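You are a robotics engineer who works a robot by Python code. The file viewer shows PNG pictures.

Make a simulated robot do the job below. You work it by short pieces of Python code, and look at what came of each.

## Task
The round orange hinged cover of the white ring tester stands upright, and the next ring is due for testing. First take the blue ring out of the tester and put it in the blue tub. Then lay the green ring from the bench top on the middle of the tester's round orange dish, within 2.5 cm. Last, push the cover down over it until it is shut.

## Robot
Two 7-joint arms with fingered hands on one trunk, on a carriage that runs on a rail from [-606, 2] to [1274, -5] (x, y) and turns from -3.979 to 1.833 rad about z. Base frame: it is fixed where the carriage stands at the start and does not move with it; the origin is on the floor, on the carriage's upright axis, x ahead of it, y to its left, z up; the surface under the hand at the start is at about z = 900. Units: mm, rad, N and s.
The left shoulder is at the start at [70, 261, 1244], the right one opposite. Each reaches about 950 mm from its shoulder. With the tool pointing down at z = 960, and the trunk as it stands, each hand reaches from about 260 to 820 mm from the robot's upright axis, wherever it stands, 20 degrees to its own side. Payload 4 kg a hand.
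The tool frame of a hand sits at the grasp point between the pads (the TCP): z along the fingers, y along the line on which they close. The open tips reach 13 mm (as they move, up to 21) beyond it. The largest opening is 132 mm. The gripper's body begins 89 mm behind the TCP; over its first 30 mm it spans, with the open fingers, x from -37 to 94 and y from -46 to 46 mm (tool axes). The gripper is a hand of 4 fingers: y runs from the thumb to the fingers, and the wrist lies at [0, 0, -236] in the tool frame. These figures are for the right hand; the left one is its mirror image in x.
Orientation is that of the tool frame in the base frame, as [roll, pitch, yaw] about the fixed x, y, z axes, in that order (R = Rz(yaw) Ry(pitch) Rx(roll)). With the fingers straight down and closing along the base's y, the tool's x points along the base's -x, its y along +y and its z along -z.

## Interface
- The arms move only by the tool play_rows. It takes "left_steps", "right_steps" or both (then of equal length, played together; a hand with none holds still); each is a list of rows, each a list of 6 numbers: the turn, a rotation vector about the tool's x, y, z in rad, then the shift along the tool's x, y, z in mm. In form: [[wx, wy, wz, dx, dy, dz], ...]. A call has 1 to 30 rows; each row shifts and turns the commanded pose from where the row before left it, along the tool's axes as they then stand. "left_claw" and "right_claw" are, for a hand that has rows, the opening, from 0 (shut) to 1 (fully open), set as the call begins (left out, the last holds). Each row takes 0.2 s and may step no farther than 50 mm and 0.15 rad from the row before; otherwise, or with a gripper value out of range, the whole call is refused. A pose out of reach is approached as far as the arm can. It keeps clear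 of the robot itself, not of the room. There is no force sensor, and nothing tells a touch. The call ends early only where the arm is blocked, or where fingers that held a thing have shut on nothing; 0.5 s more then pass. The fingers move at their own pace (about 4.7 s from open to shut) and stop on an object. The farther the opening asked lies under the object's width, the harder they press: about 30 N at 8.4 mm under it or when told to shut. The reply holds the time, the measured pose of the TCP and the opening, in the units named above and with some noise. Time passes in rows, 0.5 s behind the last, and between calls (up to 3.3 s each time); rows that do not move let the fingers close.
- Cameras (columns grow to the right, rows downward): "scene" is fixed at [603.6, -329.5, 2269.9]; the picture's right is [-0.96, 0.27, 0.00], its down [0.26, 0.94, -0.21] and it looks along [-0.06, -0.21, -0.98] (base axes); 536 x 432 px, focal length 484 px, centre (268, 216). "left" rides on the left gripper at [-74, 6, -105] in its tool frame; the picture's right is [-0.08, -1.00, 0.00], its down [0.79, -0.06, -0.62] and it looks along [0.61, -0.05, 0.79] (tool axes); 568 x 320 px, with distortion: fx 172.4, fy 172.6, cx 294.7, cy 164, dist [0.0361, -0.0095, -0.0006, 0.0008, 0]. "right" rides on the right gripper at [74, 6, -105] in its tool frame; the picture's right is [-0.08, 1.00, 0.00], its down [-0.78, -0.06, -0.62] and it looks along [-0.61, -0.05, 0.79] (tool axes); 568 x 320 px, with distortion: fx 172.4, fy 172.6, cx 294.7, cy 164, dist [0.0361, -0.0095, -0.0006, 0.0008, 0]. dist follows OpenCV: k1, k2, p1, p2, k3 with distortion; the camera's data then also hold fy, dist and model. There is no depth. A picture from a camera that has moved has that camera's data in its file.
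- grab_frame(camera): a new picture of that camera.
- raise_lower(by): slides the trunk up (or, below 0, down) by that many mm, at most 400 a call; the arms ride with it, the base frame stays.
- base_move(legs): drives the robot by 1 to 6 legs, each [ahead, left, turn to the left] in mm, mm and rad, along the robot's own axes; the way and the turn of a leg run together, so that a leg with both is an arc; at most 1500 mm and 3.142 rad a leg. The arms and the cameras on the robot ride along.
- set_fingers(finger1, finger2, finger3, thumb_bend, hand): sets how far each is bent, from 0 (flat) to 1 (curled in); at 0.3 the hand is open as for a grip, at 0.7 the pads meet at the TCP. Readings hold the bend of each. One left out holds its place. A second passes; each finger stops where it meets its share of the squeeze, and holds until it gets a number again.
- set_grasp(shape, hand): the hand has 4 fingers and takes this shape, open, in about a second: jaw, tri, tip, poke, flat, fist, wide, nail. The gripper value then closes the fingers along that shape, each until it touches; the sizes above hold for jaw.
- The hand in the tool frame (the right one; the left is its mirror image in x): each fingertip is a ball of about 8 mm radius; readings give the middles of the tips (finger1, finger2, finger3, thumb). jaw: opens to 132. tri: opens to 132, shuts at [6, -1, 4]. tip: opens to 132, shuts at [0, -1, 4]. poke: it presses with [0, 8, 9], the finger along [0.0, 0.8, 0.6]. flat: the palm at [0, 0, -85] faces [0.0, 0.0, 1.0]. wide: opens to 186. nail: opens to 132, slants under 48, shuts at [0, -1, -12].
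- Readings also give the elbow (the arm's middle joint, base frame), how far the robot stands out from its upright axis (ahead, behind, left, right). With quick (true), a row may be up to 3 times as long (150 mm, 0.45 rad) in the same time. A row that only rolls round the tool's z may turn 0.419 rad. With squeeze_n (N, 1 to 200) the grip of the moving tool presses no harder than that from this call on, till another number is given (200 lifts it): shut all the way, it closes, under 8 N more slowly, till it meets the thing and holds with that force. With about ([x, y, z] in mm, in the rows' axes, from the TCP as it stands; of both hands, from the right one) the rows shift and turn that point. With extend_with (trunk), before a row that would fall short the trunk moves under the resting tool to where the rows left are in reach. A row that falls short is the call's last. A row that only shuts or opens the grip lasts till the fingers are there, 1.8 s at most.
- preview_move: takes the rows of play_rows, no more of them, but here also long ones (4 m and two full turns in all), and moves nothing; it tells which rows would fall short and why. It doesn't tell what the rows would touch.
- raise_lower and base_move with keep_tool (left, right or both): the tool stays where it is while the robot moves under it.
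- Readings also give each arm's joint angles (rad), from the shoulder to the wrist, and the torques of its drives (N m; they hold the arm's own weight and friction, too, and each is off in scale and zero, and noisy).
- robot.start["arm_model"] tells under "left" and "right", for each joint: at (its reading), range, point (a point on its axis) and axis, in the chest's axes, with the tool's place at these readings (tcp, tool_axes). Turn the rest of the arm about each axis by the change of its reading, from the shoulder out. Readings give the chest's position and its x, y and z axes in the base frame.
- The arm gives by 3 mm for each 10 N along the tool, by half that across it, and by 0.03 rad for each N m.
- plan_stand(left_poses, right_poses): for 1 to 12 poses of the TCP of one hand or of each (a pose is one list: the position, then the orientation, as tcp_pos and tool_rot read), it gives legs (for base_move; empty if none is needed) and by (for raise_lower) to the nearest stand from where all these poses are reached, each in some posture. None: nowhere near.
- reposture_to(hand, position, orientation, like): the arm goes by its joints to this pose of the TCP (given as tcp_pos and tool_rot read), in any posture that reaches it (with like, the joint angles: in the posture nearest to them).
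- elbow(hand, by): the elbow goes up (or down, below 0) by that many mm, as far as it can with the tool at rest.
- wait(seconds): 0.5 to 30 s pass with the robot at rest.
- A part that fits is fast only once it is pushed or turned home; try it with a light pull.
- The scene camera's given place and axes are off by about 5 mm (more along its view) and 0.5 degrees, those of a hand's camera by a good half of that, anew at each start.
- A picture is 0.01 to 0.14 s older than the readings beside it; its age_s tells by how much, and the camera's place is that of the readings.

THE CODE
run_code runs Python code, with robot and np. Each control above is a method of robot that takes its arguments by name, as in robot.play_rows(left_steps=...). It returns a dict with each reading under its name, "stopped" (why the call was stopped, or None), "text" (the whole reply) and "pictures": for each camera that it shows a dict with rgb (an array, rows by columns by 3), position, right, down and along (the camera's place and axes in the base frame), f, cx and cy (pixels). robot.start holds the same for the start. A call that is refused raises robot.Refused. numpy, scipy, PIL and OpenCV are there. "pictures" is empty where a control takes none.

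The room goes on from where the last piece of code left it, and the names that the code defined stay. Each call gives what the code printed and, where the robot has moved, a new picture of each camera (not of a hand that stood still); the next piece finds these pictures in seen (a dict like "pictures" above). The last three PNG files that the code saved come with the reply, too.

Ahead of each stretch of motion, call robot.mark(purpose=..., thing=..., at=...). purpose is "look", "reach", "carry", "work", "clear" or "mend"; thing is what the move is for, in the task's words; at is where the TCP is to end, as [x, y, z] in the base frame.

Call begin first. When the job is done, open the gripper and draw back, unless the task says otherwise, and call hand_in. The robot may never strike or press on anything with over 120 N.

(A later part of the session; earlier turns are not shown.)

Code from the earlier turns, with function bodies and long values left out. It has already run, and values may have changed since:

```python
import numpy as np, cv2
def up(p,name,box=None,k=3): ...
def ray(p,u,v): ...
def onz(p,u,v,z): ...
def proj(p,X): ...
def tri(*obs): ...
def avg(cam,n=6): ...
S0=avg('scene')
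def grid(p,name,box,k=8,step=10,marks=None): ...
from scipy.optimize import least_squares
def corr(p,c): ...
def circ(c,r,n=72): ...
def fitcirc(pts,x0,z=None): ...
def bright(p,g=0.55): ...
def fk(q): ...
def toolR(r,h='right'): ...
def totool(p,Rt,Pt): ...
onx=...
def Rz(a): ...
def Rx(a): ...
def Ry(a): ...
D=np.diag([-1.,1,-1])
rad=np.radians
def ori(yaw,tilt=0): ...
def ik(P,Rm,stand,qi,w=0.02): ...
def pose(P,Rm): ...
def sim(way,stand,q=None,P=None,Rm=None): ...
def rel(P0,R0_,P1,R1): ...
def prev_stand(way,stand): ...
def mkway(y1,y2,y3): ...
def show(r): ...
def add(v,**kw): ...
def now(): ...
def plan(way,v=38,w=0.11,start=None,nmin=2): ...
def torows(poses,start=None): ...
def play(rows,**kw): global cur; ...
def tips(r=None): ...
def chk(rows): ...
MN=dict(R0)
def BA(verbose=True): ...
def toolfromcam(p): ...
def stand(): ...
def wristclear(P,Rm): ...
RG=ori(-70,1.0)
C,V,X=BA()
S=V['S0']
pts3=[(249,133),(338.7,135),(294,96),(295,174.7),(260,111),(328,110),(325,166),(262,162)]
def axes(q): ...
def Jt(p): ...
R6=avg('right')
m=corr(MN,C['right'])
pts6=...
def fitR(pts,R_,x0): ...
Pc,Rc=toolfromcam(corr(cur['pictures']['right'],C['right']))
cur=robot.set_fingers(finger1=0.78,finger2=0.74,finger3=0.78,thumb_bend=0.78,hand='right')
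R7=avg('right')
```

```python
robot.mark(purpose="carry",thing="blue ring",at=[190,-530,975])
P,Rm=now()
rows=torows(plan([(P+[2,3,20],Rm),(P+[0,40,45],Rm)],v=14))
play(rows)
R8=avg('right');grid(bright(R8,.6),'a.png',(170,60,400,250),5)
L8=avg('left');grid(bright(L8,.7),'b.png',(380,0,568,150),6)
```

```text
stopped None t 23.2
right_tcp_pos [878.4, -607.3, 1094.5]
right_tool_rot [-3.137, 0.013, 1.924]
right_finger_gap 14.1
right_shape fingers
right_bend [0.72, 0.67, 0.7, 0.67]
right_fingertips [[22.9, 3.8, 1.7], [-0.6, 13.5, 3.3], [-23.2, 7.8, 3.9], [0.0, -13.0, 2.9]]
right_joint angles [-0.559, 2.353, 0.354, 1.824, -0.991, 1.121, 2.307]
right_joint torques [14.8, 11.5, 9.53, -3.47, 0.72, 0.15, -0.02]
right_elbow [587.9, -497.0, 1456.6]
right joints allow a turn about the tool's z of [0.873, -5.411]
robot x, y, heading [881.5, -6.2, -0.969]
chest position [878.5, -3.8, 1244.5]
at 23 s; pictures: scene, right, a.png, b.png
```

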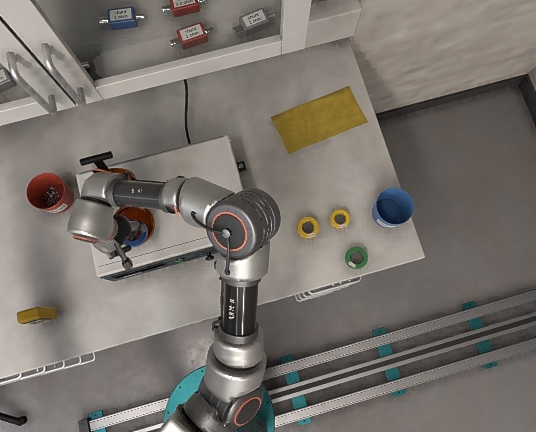

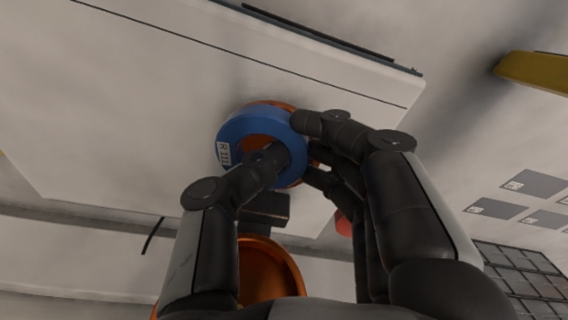

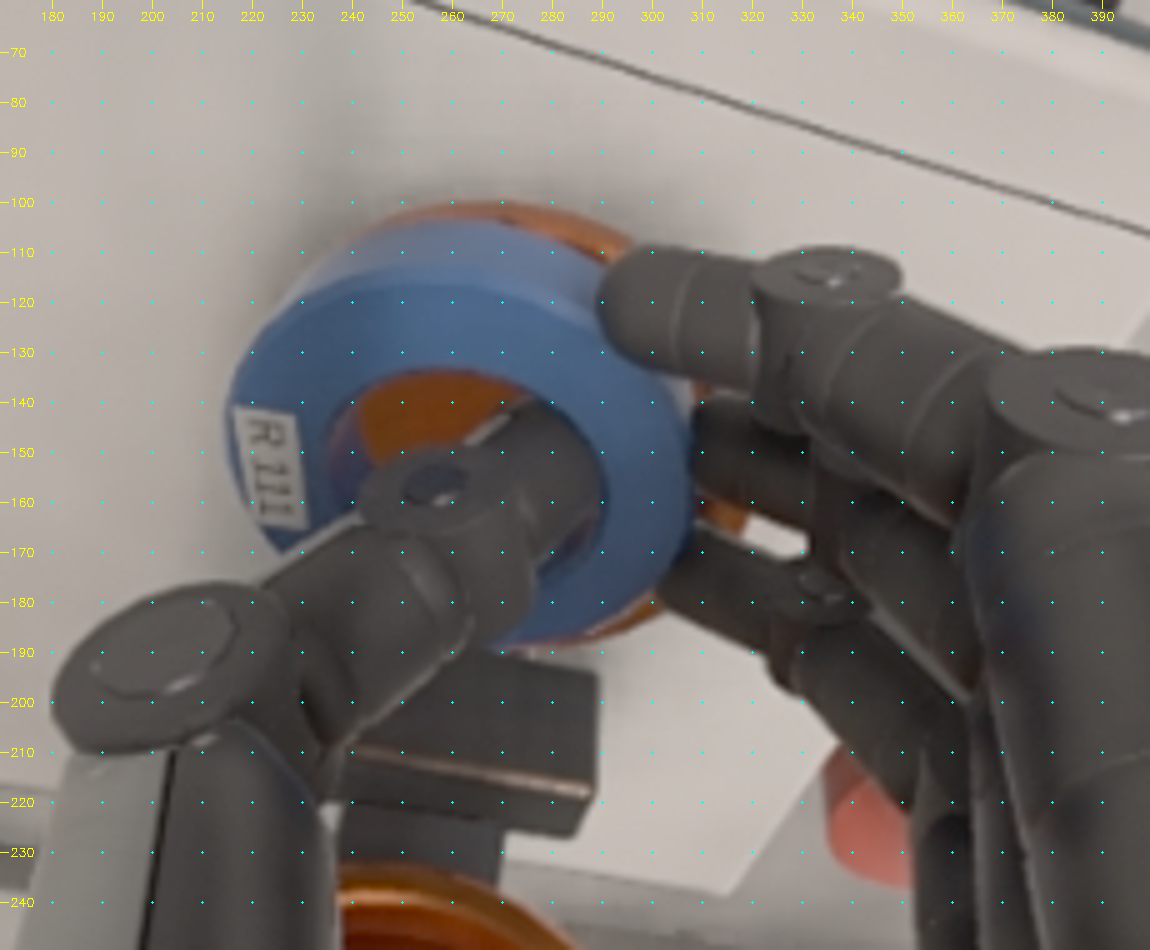

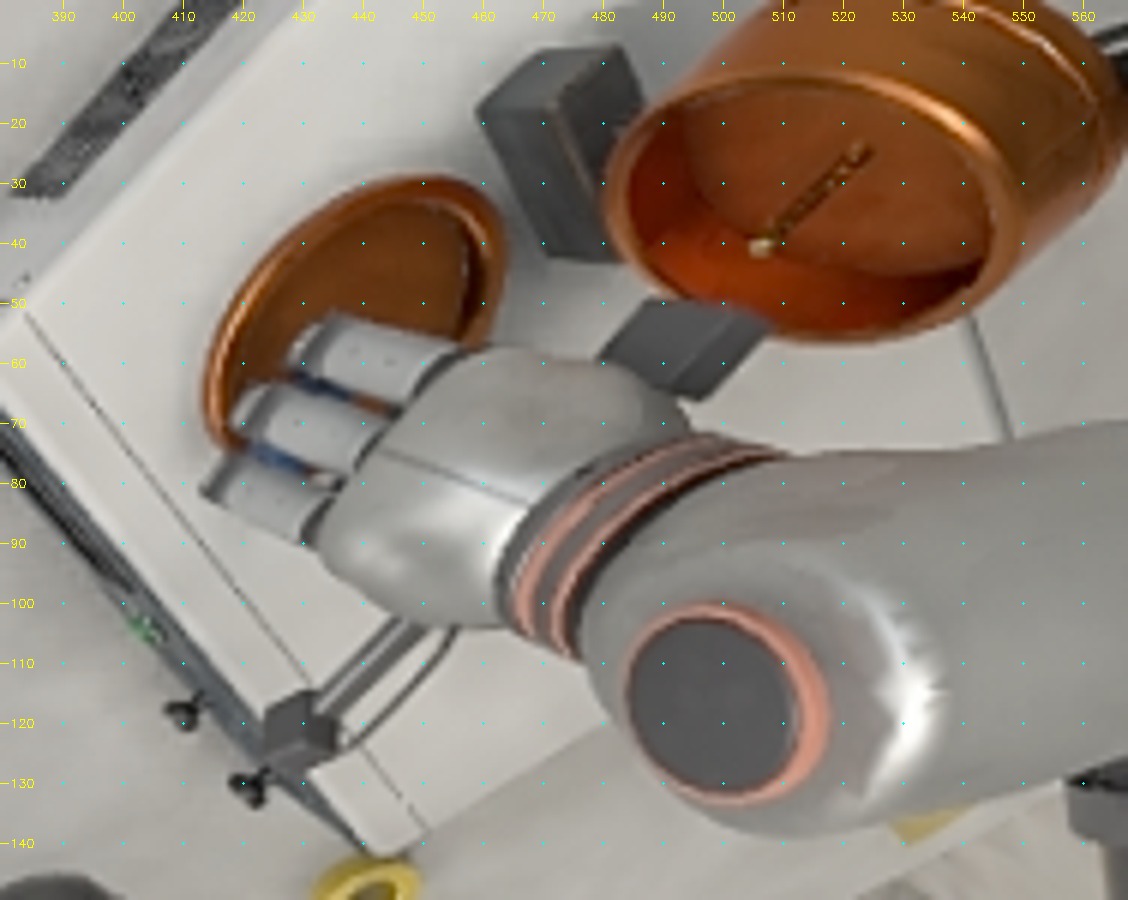

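```python
print(fitR([(214.3,143),(222,126),(240,115.5),(260,113.5),(280,119),(308,153),(302,176),(288,186),(272,189)],34.1,[1,-25,1]))
for n,u,v,x in [('dip',334,113,33),('pip',390,137,34),('tdip',256.5,156.5,10),('tpip',202,190,12)]: print(n,onx(m,u,v,x))
def chain(js,rs):
    out=[]
    for a,b,ra,rb in zip(js[:-1],js[1:],rs[:-1],rs[1:]):
        for t in np.linspace(0,1,8): out.append([*(np.array(a)*(1-t)+np.array(b)*t),ra*(1-t)+rb*t])
    return out
rs=[8.5,10,12,12]
H=np.array(chain([(23,4,2),(23,21,-13.5),(23,35,-42),(23,28,-96)],rs)+chain([(0,13.5,3.3),(0,29,-13),(0,41,-43),(0,28,-96)],rs)+chain([(-23,8,4),(-23,24,-13),(-23,37,-42),(-23,28,-96)],rs)+chain([(0,-22,4),(0,-30,-14),(0,-48,-44),(0,-28,-94)],rs)
  +[[*p,0] for z in (-2,14) for p in circ([-2.5,-26.5,z],34.1,24)])
def clear(H,Rm,off):  # off: tcp relative to rim centre
    Pw=H[:,:3]@Rm.T+off;r_=np.hypot(Pw[:,0],Pw[:,1]);z=Pw[:,2]
    d=np.where(z<0,50+z*6/81-r_,np.hypot(np.maximum(0,50-r_),z))-H[:,3];return d.min()
for th in (0,10,15,20,25,30,35,45):
    Rm=D@Rx(-rad(th));best=None
    for dz in np.arange(10,-50,-1.):
        c,oy=max((clear(H,Rm,[-1,oy,dz]),oy) for oy in np.arange(0,35,.5))
        if c>=4: best=(dz,oy,round(c,1),'ring centre z',round((Rm@[-2.5,-26.5,6])[2]+dz,1),'low edge',round((Rm@[-2.5,-60.5,14])[2]+dz,1))
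    print(th,best,(Rm@[0,0,-1]).round(2))
```

```text
(array([ -4.4, -25.4,   3.6]), array([ 0.1, -0.4, -0. ,  0. ,  0.4,  0.2, -0.7, -0.3,  0.9]))
dip [ 33.   21.9 -12.8]
pip [ 34.   37.5 -41.9]
tdip [ 10.  -23.3 -14.7]
tpip [ 12.  -43.9 -42.6]
0 (np.float64(3.0), np.float64(16.0), np.float64(4.1), 'ring centre z', np.float64(-3.0), 'low edge', np.float64(-11.0)) [0. 0. 1.]
10 (np.float64(-2.0), np.float64(15.0), np.float64(4.2), 'ring centre z', np.float64(-12.5), 'low edge', np.float64(-26.3)) [ 0.   -0.17  0.98]
15 (np.float64(-5.0), np.float64(15.0), np.float64(4.3), 'ring centre z', np.float64(-17.7), 'low edge', np.float64(-34.2)) [ 0.   -0.26  0.97]
20 (np.float64(-8.0), np.float64(15.0), np.float64(4.4), 'ring centre z', np.float64(-22.7), 'low edge', np.float64(-41.8)) [ 0.   -0.34  0.94]
25 (np.float64(-4.0), np.float64(18.0), np.float64(4.5), 'ring centre z', np.float64(-20.6), 'low edge', np.float64(-42.3)) [ 0.   -0.42  0.91]
30 (np.float64(1.0), np.float64(20.5), np.float64(4.6), 'ring centre z', np.float64(-17.4), 'low edge', np.float64(-41.4)) [ 0.   -0.5   0.87]
35 (np.float64(5.0), np.float64(23.5), np.float64(4.1), 'ring centre z', np.float64(-15.1), 'low edge', np.float64(-41.2)) [ 0.   -0.57  0.82]
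45 (np.float64(10.0), np.float64(29.5), np.float64(4.1), 'ring centre z', np.float64(-13.0), 'low edge', np.float64(-42.7)) [ 0.   -0.71  0.71]
at 23 s; pictures: none, as the robot has not moved
```

```python
TUB=np.array([175.5,-523,984.])
RT=Rz(rad(-150))@D@Rx(-rad(20))
PT=TUB+Rz(rad(-150))@[-1,15,0]
rows=torows(plan([([560,-585,1095],Rz(rad(-108))@D@Rx(-rad(6))),(PT+[45,-8,80],Rz(rad(-146))@D@Rx(-rad(18))),(PT+[0,0,50],RT)],v=36))
if chk(rows):
    robot.mark(purpose="carry",thing="blue ring",at=(PT+[0,0,-8]).tolist())
    play(rows);print(PT)
    R9=avg('right');grid(bright(R9,.6),'a.png',(160,30,400,230),5)
    L9=avg('left');grid(bright(L9,.7),'b.png',(430,150,530,240),10)
    S9=avg('scene');grid(bright(S9,.7),'c.png',(350,165,470,265),8)
```

```text
22 every row is in reach
right fingertips at the last pose, as now bent (base frame): [[204.0, -528.0, 1035.0], [189.0, -548.0, 1036.0], [166.0, -555.0, 1034.0], [176.0, -526.0, 1028.0]]
stopped None t 28.0
right_tcp_pos [182.5, -534.3, 1034.7]
right_tool_rot [2.792, 0.0, 0.523]
right_finger_gap 14.1
right_shape fingers
right_bend [0.72, 0.67, 0.7, 0.67]
right_fingertips [[22.9, 3.8, 1.7], [0.3, 13.3, 4.1], [-23.2, 7.8, 3.9], [0.7, -13.7, 3.3]]
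right_joint angles [1.244, 2.309, -1.782, 1.056, -0.787, 1.208, 1.775]
right_joint torques [-8.99, 10.63, 10.55, -1.69, 0.98, -0.08, -0.03]
right_elbow [337.9, -200.1, 1311.8]
right joints allow a turn about the tool's z of [2.094, -4.887]
robot x, y, heading [881.5, -6.2, -0.969]
chest position [878.3, -3.4, 1244.2]
[ 183.8660254  -535.49038106  984.        ]
at 28 s; pictures: scene, right, a.png, b.png, c.png
```

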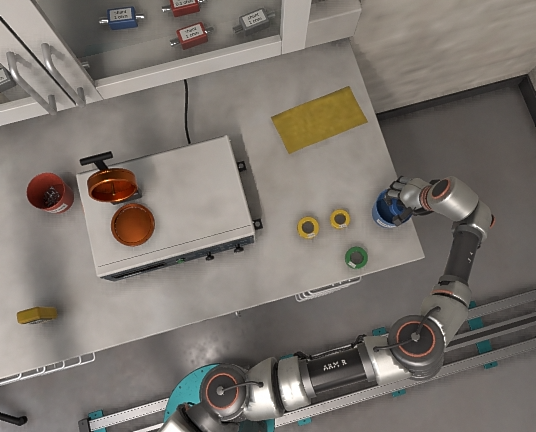

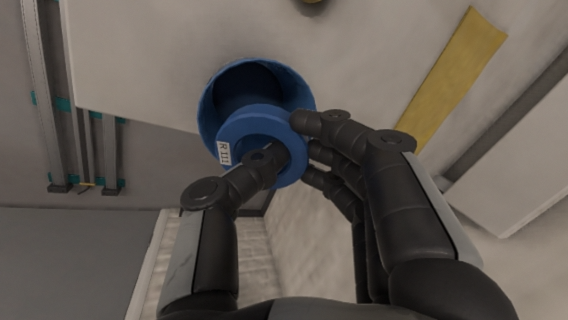

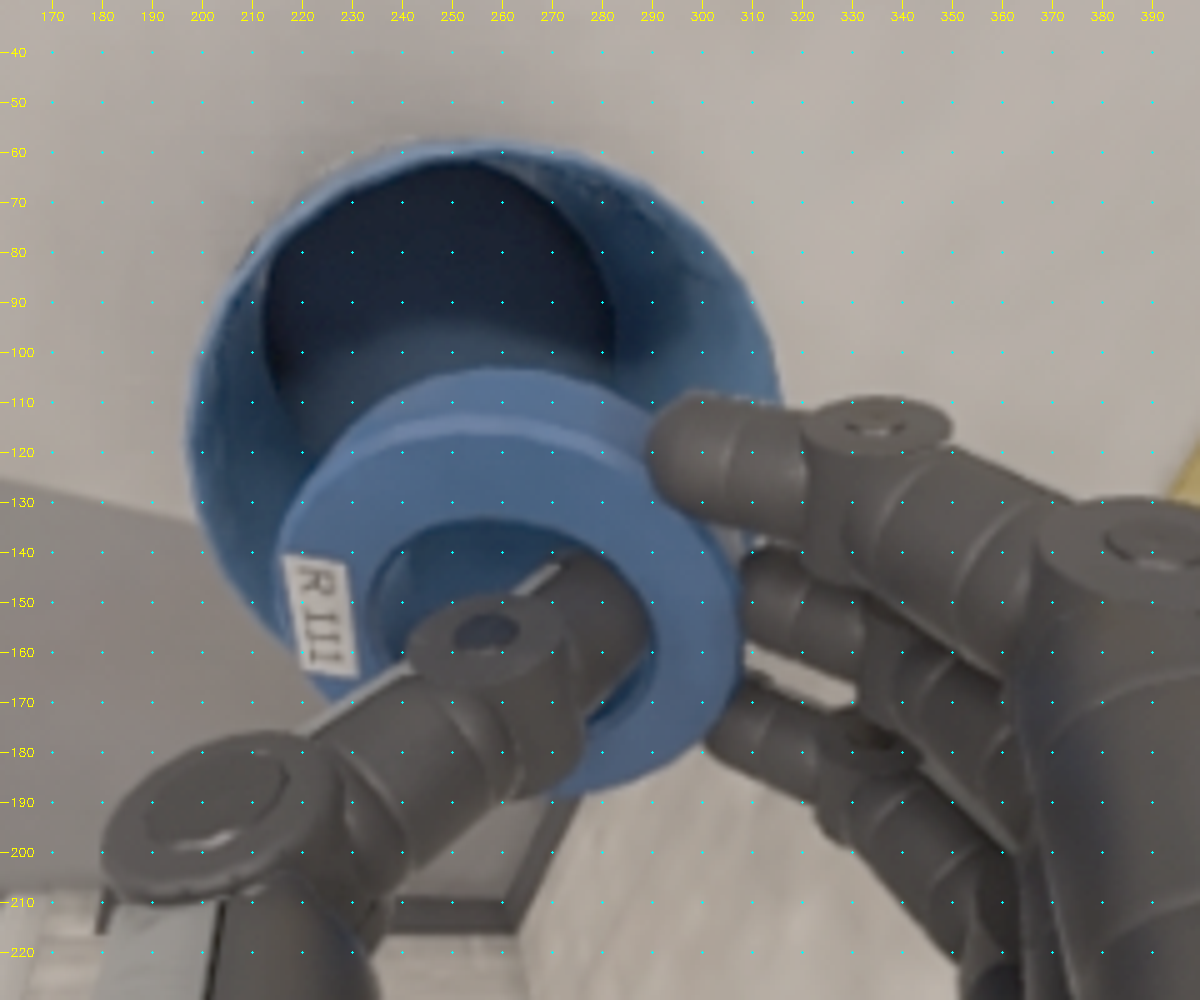

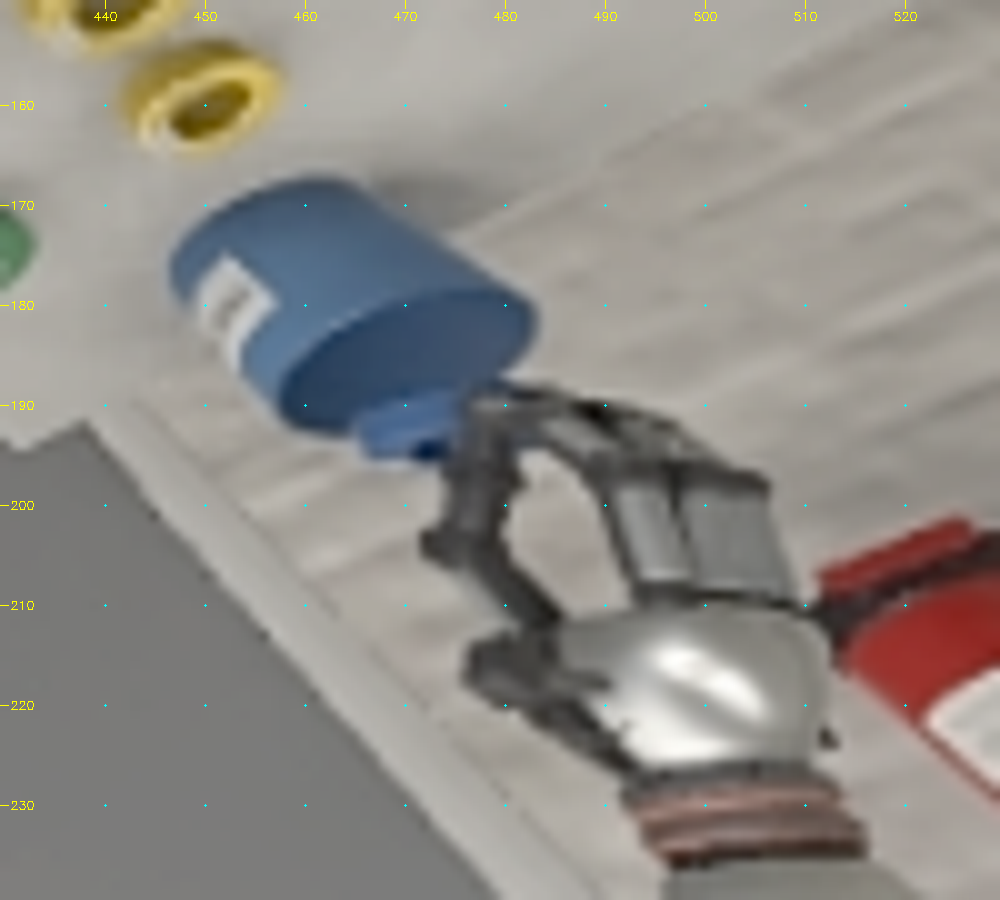

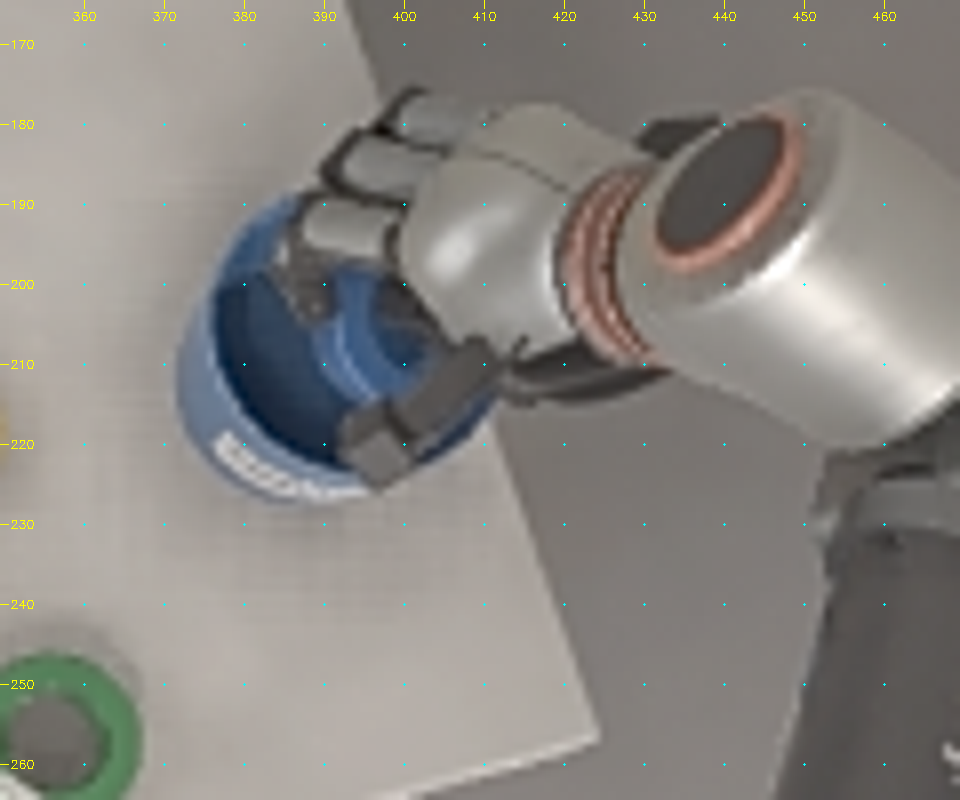

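```python
r9=corr(R9,C['right']);Pc,Rc=toolfromcam(r9);print(Pc)
p9=[(196.7,117),(200,95),(210,78),(228,63.5),(255,57.5),(280,61.5),(300,74),(312,92),(315.7,108),(199,137),(207,151),(216,160)]
rim=fitcirc([(S,[(375.5,207),(378,196),(386,188.5),(394,186.8),(405,191),(413.7,206),(409,218.5),(396,224.3),(384,221.5)]),(V['L1'],[(457,189),(464,193.3),(475,190.5),(483.5,182),(477,177.7),(466,180)]),(r9,p9)],[176,-523,984,52]);print(rim)
for z in (980,984,988): print(z,fitcirc([(r9,p9)],[176,-523,984,52],z=z)[0])
print('floor',fitcirc([(r9,[(212,92),(214,108),(282.5,95),(279,80),(270,68),(260,62.5),(213,82)])],[176,-523,903,44],z=903))
```

```text
[ 181.33865077 -534.36793992 1034.28195582]
(array([ 176.6, -522.7,  984.1,   52.5]), array([-0.6, -0.7,  0.1,  0.5,  0.2,  0.5, -0. , -0.4,  0. , -0.4, -0.2,
        0.1,  0. ,  0. ,  0.3, -1.2, -0.3,  0.3,  0.8, -0.2,  0.1,  0.4,
       -0. , -0.7,  0.4,  0.3,  0.1]))
980 [ 175.4 -524.   984.    53.9]
984 [ 176.7 -522.7  984.    52.5]
988 [ 178.1 -521.3  975.3   51. ]
floor (array([ 177.9, -522.2,  903. ,   42.8]), array([-0.6,  0.6, -0.6,  0.3,  0.6, -0.3,  0. ]))
at 28 s; pictures: none, as the robot has not moved
```

```python
TUB=np.array([177,-522.6,984.]);PT=TUB+Rz(rad(-150))@[-1,15,0]
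st=((Pc+now()[0])/2,now()[1])
rows=torows(plan([(PT+[0,0,32],st[1]),(PT+[0,0,-5.5],st[1])],v=14,start=st),st)
robot.mark(purpose="carry",thing="blue ring",at=(PT+[0,0,-5.5]).tolist())
play(rows)
if cur['stopped'] is None and cur['right_tcp_pos'][2]<982:
    robot.mark(purpose="clear",thing="blue ring",at=(PT+[0,0,-5.5]).tolist())
    cur=robot.set_fingers(finger1=0.70,finger2=0.655,finger3=0.685,thumb_bend=0.60,hand='right');show(cur)
R10=avg('right');grid(bright(R10,.6),'a.png',(160,30,400,230),5)
S10=avg('scene');grid(bright(S10,.7),'c.png',(350,165,470,265),8)
```

```text
stopped None t 29.9
right_tcp_pos [184.5, -536.9, 978.9]
right_tool_rot [2.792, 0.002, 0.523]
right_finger_gap 14.1
right_shape fingers
right_bend [0.72, 0.67, 0.7, 0.67]
right_fingertips [[22.9, 3.8, 1.7], [0.3, 13.3, 4.1], [-23.2, 7.8, 3.9], [0.7, -13.7, 3.3]]
right_joint angles [1.361, 2.283, -1.902, 1.056, -0.827, 1.129, 1.765]
right_joint torques [-8.77, 6.32, 9.95, -1.97, 0.97, 0.02, 0.06]
right_elbow [333.5, -203.2, 1279.7]
right joints allow a turn about the tool's z of [2.094, -4.887]
robot x, y, heading [881.5, -6.2, -0.969]
chest position [878.2, -3.6, 1244.4]
stopped None t 31.2
right_tcp_pos [184.3, -536.8, 979.0]
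right_tool_rot [2.795, 0.001, 0.523]
right_finger_gap 26.6
right_shape fingers
right_bend [0.7, 0.65, 0.68, 0.63]
right_fingertips [[23.5, 7.2, 4.4], [-0.4, 17.0, 4.9], [-22.9, 12.2, 4.2], [0.1, -26.6, 5.5]]
right_joint angles [1.358, 2.281, -1.902, 1.054, -0.829, 1.131, 1.766]
right_joint torques [-7.99, 6.92, 9.29, -1.86, 0.91, -0.06, -0.11]
right_elbow [332.1, -202.6, 1280.2]
robot x, y, heading [881.5, -6.2, -0.969]
chest position [878.4, -3.4, 1244.4]
at 31 s; pictures: scene, right, a.png, c.png
```

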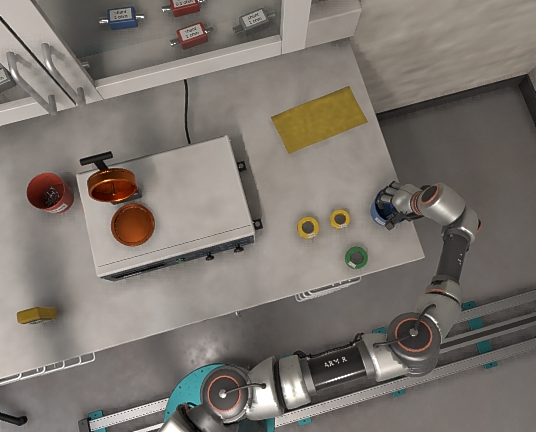

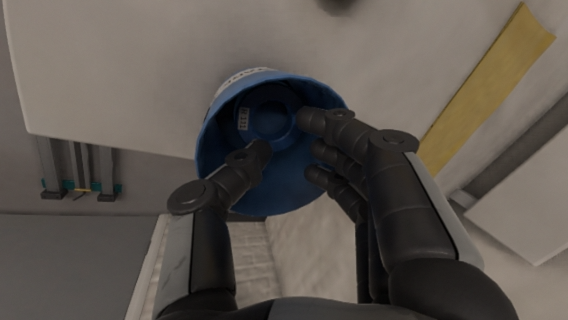

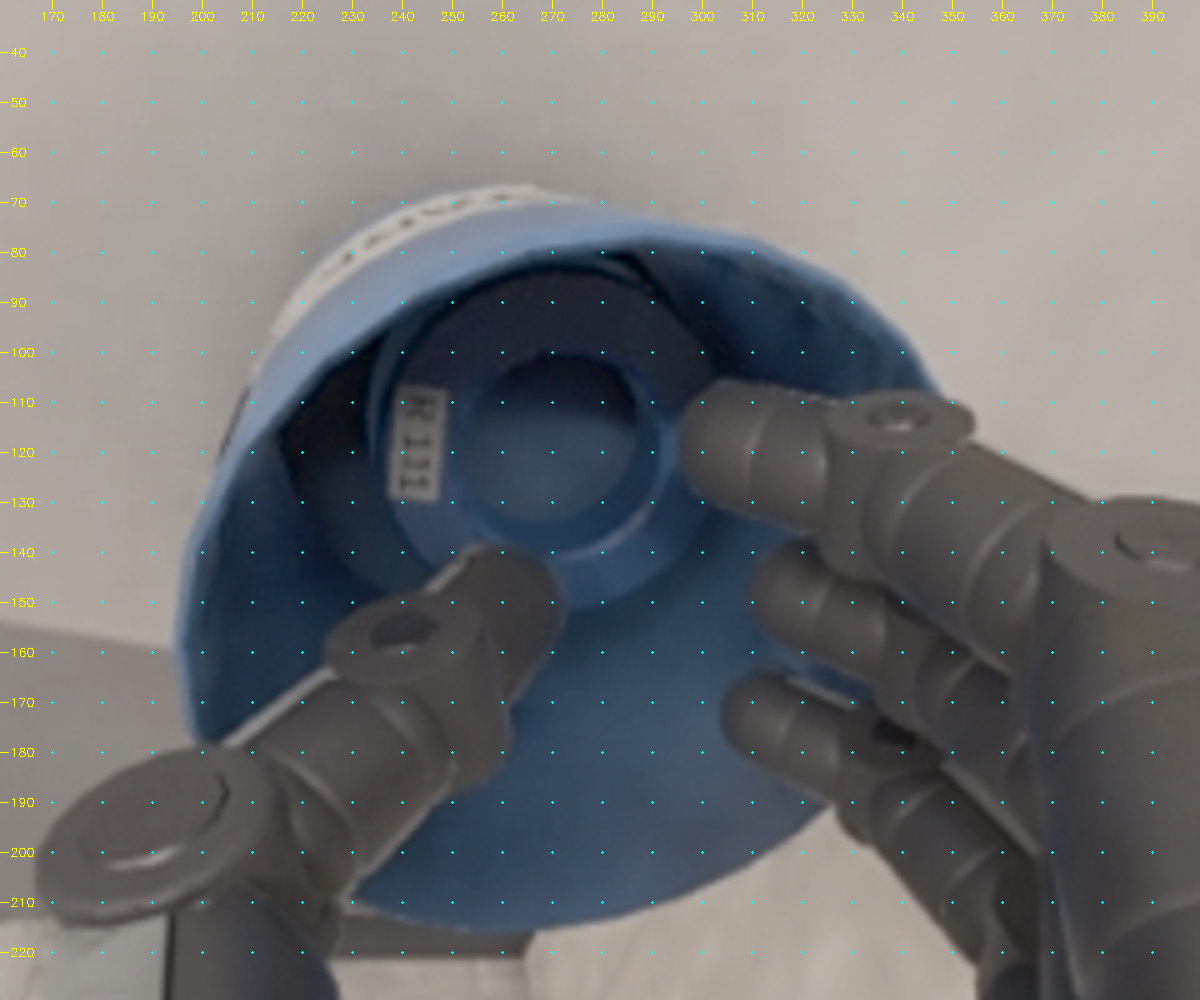

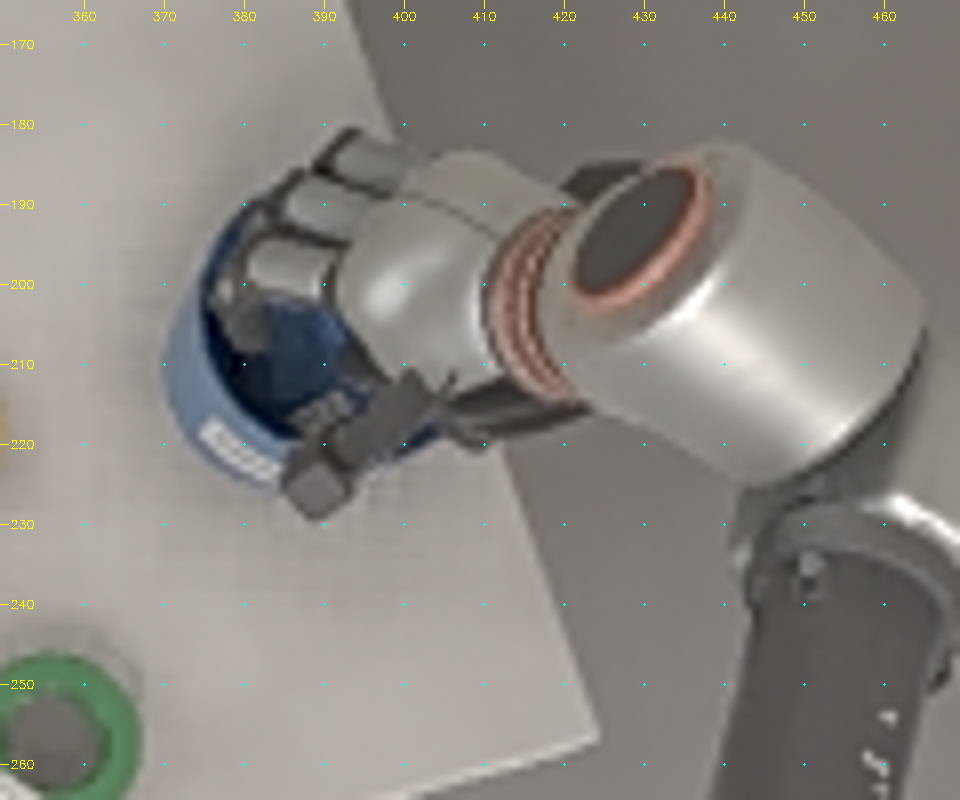

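```python
GREEN=np.array([305.5,-421.7,916.])
RGr=ori(-135);PGr=GREEN-RGr@[-1.5,-27.5,-1]
P,Rm=now()
rows=torows(plan([(P+[2,-3,38],Rm),(P+[75,50,48],Rz(rad(-142))@D@Rx(-rad(9))),(PGr+[-8,-5,70],RGr),(PGr+[0,0,27],RGr)],v=24))
if chk(rows):
    robot.mark(purpose="reach",thing="green ring",at=PGr.tolist())
    play(rows);print(PGr)
    R11=avg('right');grid(bright(R11,.6),'a.png',(190,60,370,200),6)
    S11=avg('scene');grid(bright(S11,.7),'c.png',(320,165,440,285),8)
```

```text
13 every row is in reach
right fingertips at the last pose, as now bent (base frame): [[348.0, -429.0, 937.0], [339.0, -452.0, 937.0], [319.0, -465.0, 937.0], [307.0, -421.0, 936.0]]
stopped None t 34.2
right_tcp_pos [327.8, -440.6, 943.5]
right_tool_rot [3.137, 0.001, 0.784]
right_finger_gap 26.0
right_shape fingers
right_bend [0.7, 0.65, 0.68, 0.6]
right_fingertips [[23.5, 7.2, 4.4], [0.1, 16.8, 5.9], [-22.9, 12.2, 4.2], [0.0, -26.3, 2.4]]
right_joint angles [1.014, 2.433, -1.838, 1.775, -1.199, 0.892, 2.112]
right_joint torques [-7.18, 13.85, 8.76, -1.49, 0.5, -0.01, 0.0]
right_elbow [357.9, -175.1, 1376.2]
right joints allow a turn about the tool's z of [2.793, -5.061]
robot x, y, heading [881.5, -6.2, -0.969]
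chest position [879.4, -4.4, 1243.5]
[ 326.00609665 -440.08477631  915.        ]
at 34 s; pictures: scene, right, a.png, c.png
```

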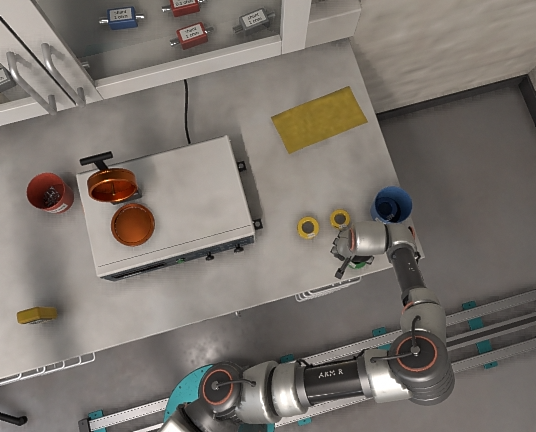

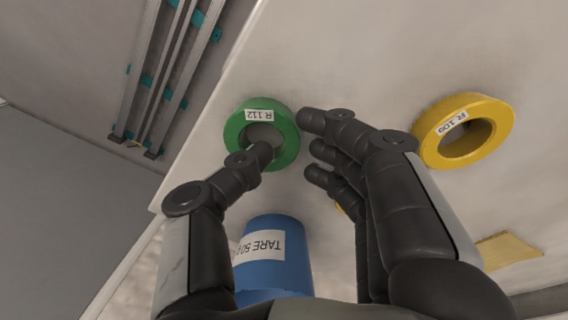

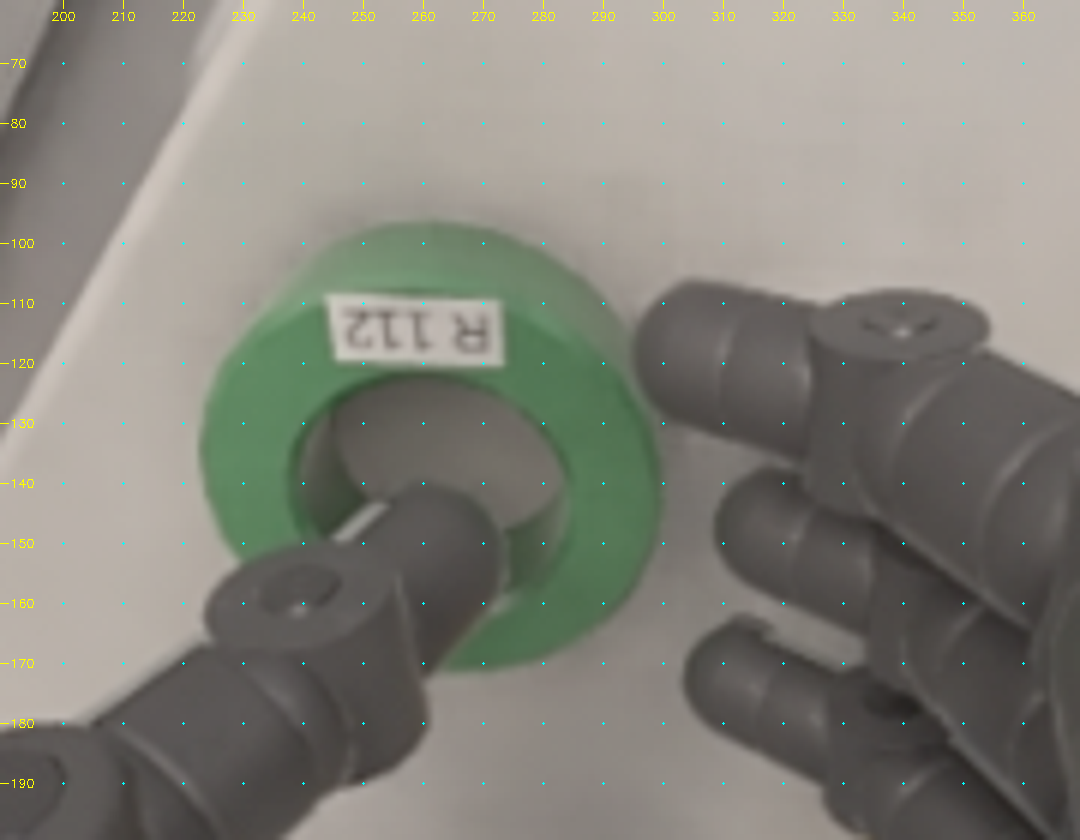

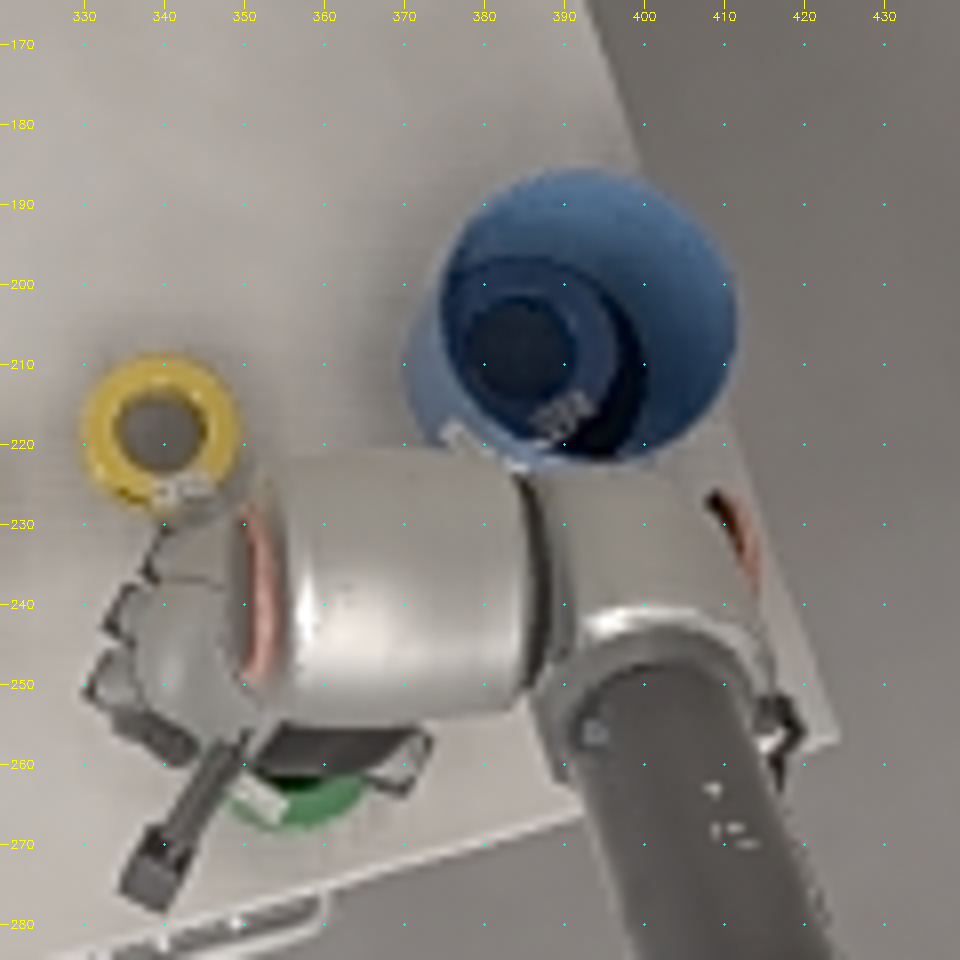

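```python
r11=corr(R11,C['right']);Pc,Rc=toolfromcam(r11);print(Pc)
p11=[(222.5,135),(226,122),(236,112.5),(260,107),(280,113),(293,124),(300,142),(296,158),(284,168),(268,171.3),(229,152)]
# sub-pixel outline in the scene picture
im=S0['rgb'].astype(float);g=im[...,1]/(im[...,0]+1)
from scipy.ndimage import map_coordinates
sp=[]
for a in np.linspace(0,2*np.pi,24,endpoint=False):
    rr=np.arange(9,14,.05);val=map_coordinates(im[...,0],[257.1+rr*np.sin(a),356+rr*np.cos(a)],order=1)
    if val[-1]-val[0]>50: i=np.argmax(val>(val[0]+val[-1])/2);sp.append((356+rr[i]*np.cos(a),257.1+rr[i]*np.sin(a)))
gs=fitcirc([(S,sp)],[305,-422,918,31],z=918);print(gs)
gr=fitcirc([(S,sp),(r11,p11)],[305,-422,918,31]);print(gr)
for z in (916,918,920,922): 
    c=fitcirc([(r11,p11)],[305,-422,918,31],z=z)[0]
    h=fitcirc([(r11,[(237.5,139),(243,126),(260,121),(276,126),(285,142),(281,154),(273,160.5)])],[305,-422,918,19],z=z)[0]
    print(z,c,h,[ (zz,proj(r11,circ([*c[:2],zz],c[3]))[:,1].min().round(1)) for zz in (896,900,904)],'seen 96.3')
for R__ in (31,31.5,32): print(fitR(p11,R__,[1,-25,25])[0])
c=gr[0];grid(bright(R11,.6),'a.png',(205,80,320,185),9,marks=proj(r11,np.r_[circ(c[:3],c[3]),circ([*c[:2],900],c[3]),circ([*c[:2],900],19),circ(c[:3],19)]))
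```

```text
[ 328.15751079 -440.12071444  941.23462595]
(array([ 305.6, -421.9, 1973.8,   32.1]), array([-0.1,  0. , -0.2, -0.2, -0.3, -0.2, -0.2,  0.8,  0.4,  0.1,  0.1,
       -0.3, -0.4, -0.3, -0.4, -0.1, -0.1,  0. ,  0.6,  0.6,  0.1]))
(array([ 304.7, -423.1,  916.5,   31.4]), array([ 0.1,  0.3,  0.2,  0.3,  0.3,  0.5,  0.5,  1.3,  0.9,  0.4,  0.3,
       -0.2, -0.4, -0.3, -0.5, -0.2, -0.3, -0.1,  0.5,  0.6,  0.2,  0.5,
        0.4, -0.5, -0.8, -0.5, -0. ,  0.4,  0.7,  0. , -0.9, -0.8]))
916 [ 304.4 -423.4  917.    31.5] [ 304.8 -422.5  924.2   19.7] [(896, np.float64(97.7)), (900, np.float64(99.3)), (904, np.float64(100.9))] seen 96.3
918 [ 305.6 -422.9 -137.8   31. ] [ 306.  -422.   918.    19.4] [(896, np.float64(96.7)), (900, np.float64(98.3)), (904, np.float64(100.0))] seen 96.3
920 [ 306.8 -422.4  917.1   30.5] [ 307.2 -421.6  918.1   19.1] [(896, np.float64(95.8)), (900, np.float64(97.3)), (904, np.float64(99.0))] seen 96.3
922 [ 308.  -422.   916.5   30. ] [ 308.4 -421.1  918.    18.8] [(896, np.float64(94.9)), (900, np.float64(96.5)), (904, np.float64(98.1))] seen 96.3
[ -3.7 -28.2  23.1]
[ -4.9 -28.8  25.1]
[ -6.1 -29.3  27. ]
at 34 s; pictures: a.png
```

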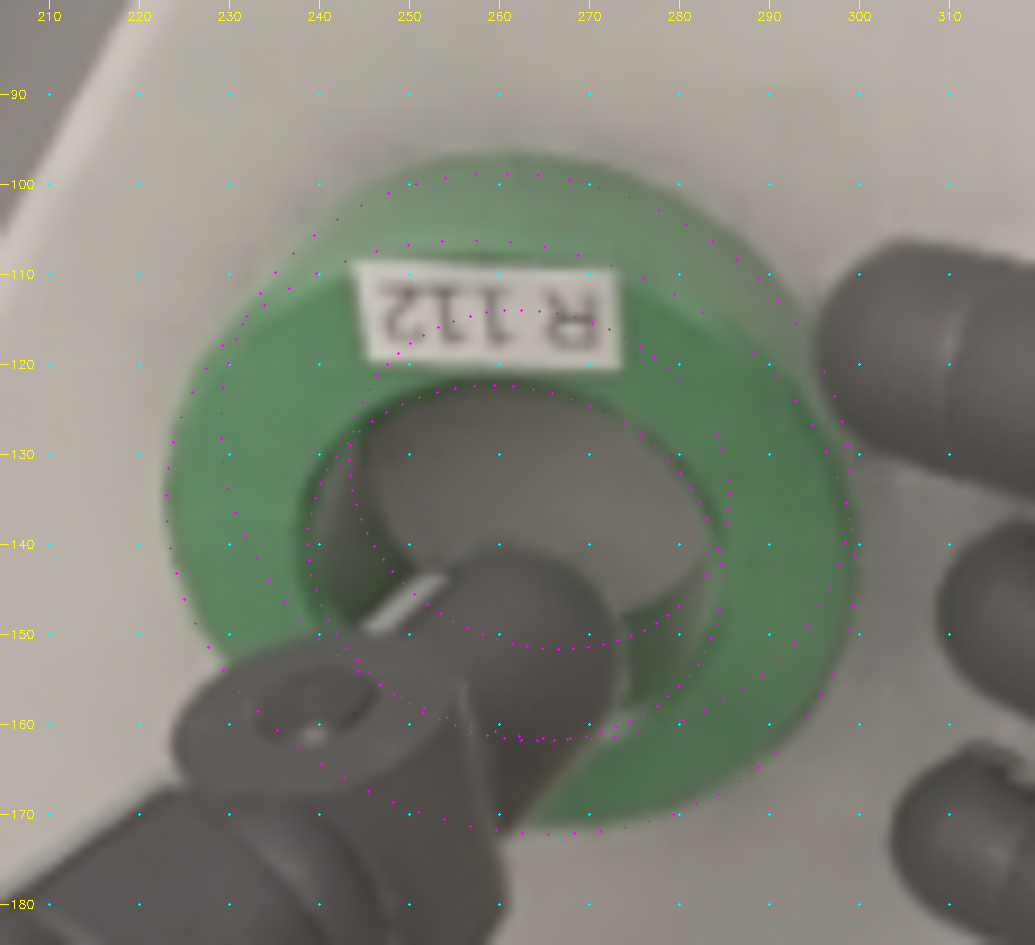

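```python
robot.mark(purpose="reach",thing="green ring",at=[327,-441,916])
play([[0,0,0,-.5,.0,7],[0,0,0,-.7,-.2,9],[0,0,0,-.4,-.3,6],[0,0,0,-.2,-.3,3]])
cur=robot.set_fingers(finger1=0.79,finger2=0.75,finger3=0.79,thumb_bend=0.78,hand='right');show(cur)
R12=avg('right');grid(bright(R12,.6),'a.png',(190,70,370,210),6);print(toolfromcam(corr(R12,C['right']))[0])
```

```text
stopped None t 35.5
right_tcp_pos [324.1, -440.1, 915.8]
right_tool_rot [3.137, 0.002, 0.784]
right_finger_gap 26.0
right_shape fingers
right_bend [0.7, 0.65, 0.68, 0.6]
right_fingertips [[23.5, 7.2, 4.4], [0.1, 16.8, 5.9], [-22.9, 12.2, 4.2], [0.0, -26.3, 2.4]]
right_joint angles [1.037, 2.391, -1.902, 1.749, -1.211, 0.841, 2.112]
right_joint torques [-7.46, 12.4, 8.03, -1.7, 0.46, 0.02, 0.03]
right_elbow [353.9, -184.3, 1363.1]
right joints allow a turn about the tool's z of [2.793, -5.061]
robot x, y, heading [881.5, -6.2, -0.969]
chest position [879.3, -4.1, 1243.5]
stopped None t 36.5
right_tcp_pos [324.0, -440.2, 915.9]
right_tool_rot [3.139, 0.001, 0.784]
right_finger_gap 14.3
right_shape fingers
right_bend [0.74, 0.7, 0.74, 0.65]
right_fingertips [[22.2, 1.3, 1.5], [0.3, 10.0, 3.1], [-23.0, 1.9, -0.4], [-0.3, -16.8, 3.3]]
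right_joint angles [1.035, 2.391, -1.901, 1.747, -1.211, 0.843, 2.112]
right_joint torques [-7.04, 12.14, 8.07, -1.09, 0.57, 0.1, 0.07]
right_elbow [353.9, -184.3, 1363.1]
robot x, y, heading [881.5, -6.2, -0.969]
chest position [879.3, -4.2, 1243.5]
[ 324.02491975 -440.40848468  916.54479507]
at 37 s; pictures: scene, right, a.png
```

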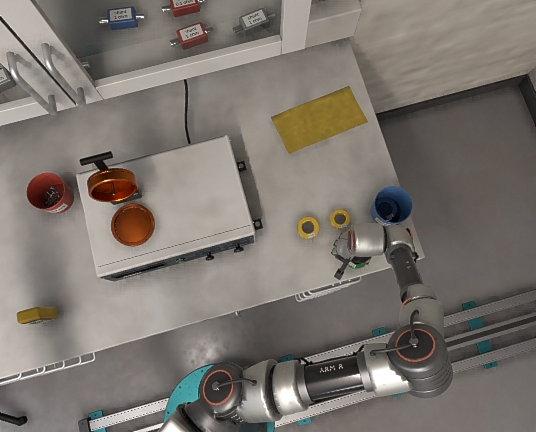

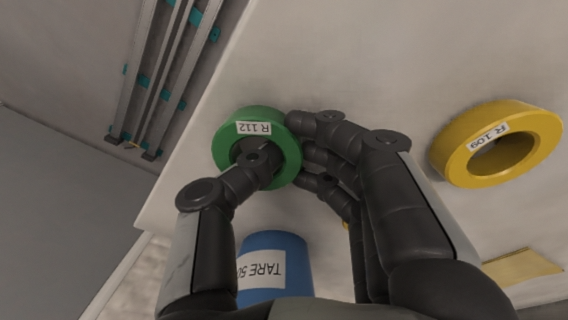

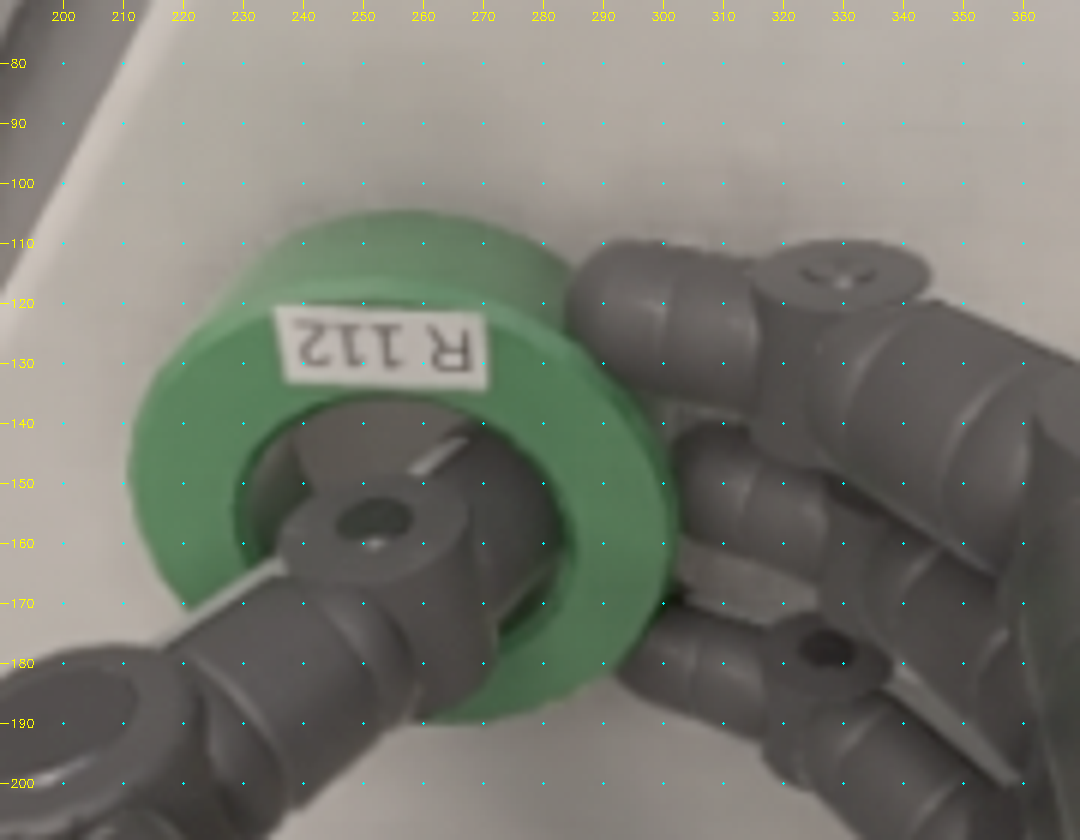

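```python
p12=[(210.7,146),(216,130),(230,119.5),(252,115.7),(275,121),(292,133),(302.7,158),(298,176),(283,187),(265,190.2),(220,170)]
print([fitR(p12,R__,[1,-25,2])[0] for R__ in (30.5,31)])
DISH=np.array([861.9,-652.7,1033.3])
PD=DISH-RG@[-.5,-24.8,16.5];print(PD)
P,Rm=now()
rows=torows(plan([(P+[3,-2,45],Rm),([470,-490,1085],ori(-118)),([780,-590,1108],ori(-80,1)),(PD+[-6,16,48],RG),(PD+[0,3,24],RG)],v=36))
if chk(rows):
    robot.mark(purpose="carry",thing="green ring",at=PD.tolist())
    play(rows)
    R13=avg('right');grid(bright(R13,.6),'a.png',(170,45,400,250),5)
    L13=avg('left');grid(bright(L13,.7),'b.png',(380,0,568,150),6)
    print(wristclear(PD,RG))
```

```text
[array([  1.6, -25.6,  -5.8]), array([  0.5, -26.1,  -4.2])]
[ 885.03336692 -643.46145285 1049.64125397]
22 every row is in reach
right fingertips at the last pose, as now bent (base frame): [[879.0, -619.0, 1072.0], [895.0, -637.0, 1071.0], [896.0, -662.0, 1074.0], [870.0, -647.0, 1071.0]]
stopped None t 41.4
right_tcp_pos [884.8, -641.3, 1075.0]
right_tool_rot [-3.137, 0.016, 1.92]
right_finger_gap 14.4
right_shape fingers
right_bend [0.74, 0.7, 0.74, 0.65]
right_fingertips [[22.2, 1.3, 1.5], [0.2, 9.5, 3.4], [-23.2, 1.8, 0.1], [-0.4, -18.1, 3.9]]
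right_joint angles [-0.693, 2.334, 0.442, 1.707, -1.033, 1.143, 2.276]
right_joint torques [15.99, 10.43, 9.23, -2.89, 0.56, 0.07, 0.03]
right_elbow [600.7, -513.4, 1432.6]
right joints allow a turn about the tool's z of [0.873, -5.411]
robot x, y, heading [881.5, -6.2, -0.969]
chest position [879.5, -4.4, 1243.6]
(array([-0.73,  2.33,  0.43,  1.71, -1.06,  1.09,  2.28]), array([-0.49, -0.87,  0.02]), np.float64(17.0))
at 41 s; pictures: scene, right, a.png, b.png
```

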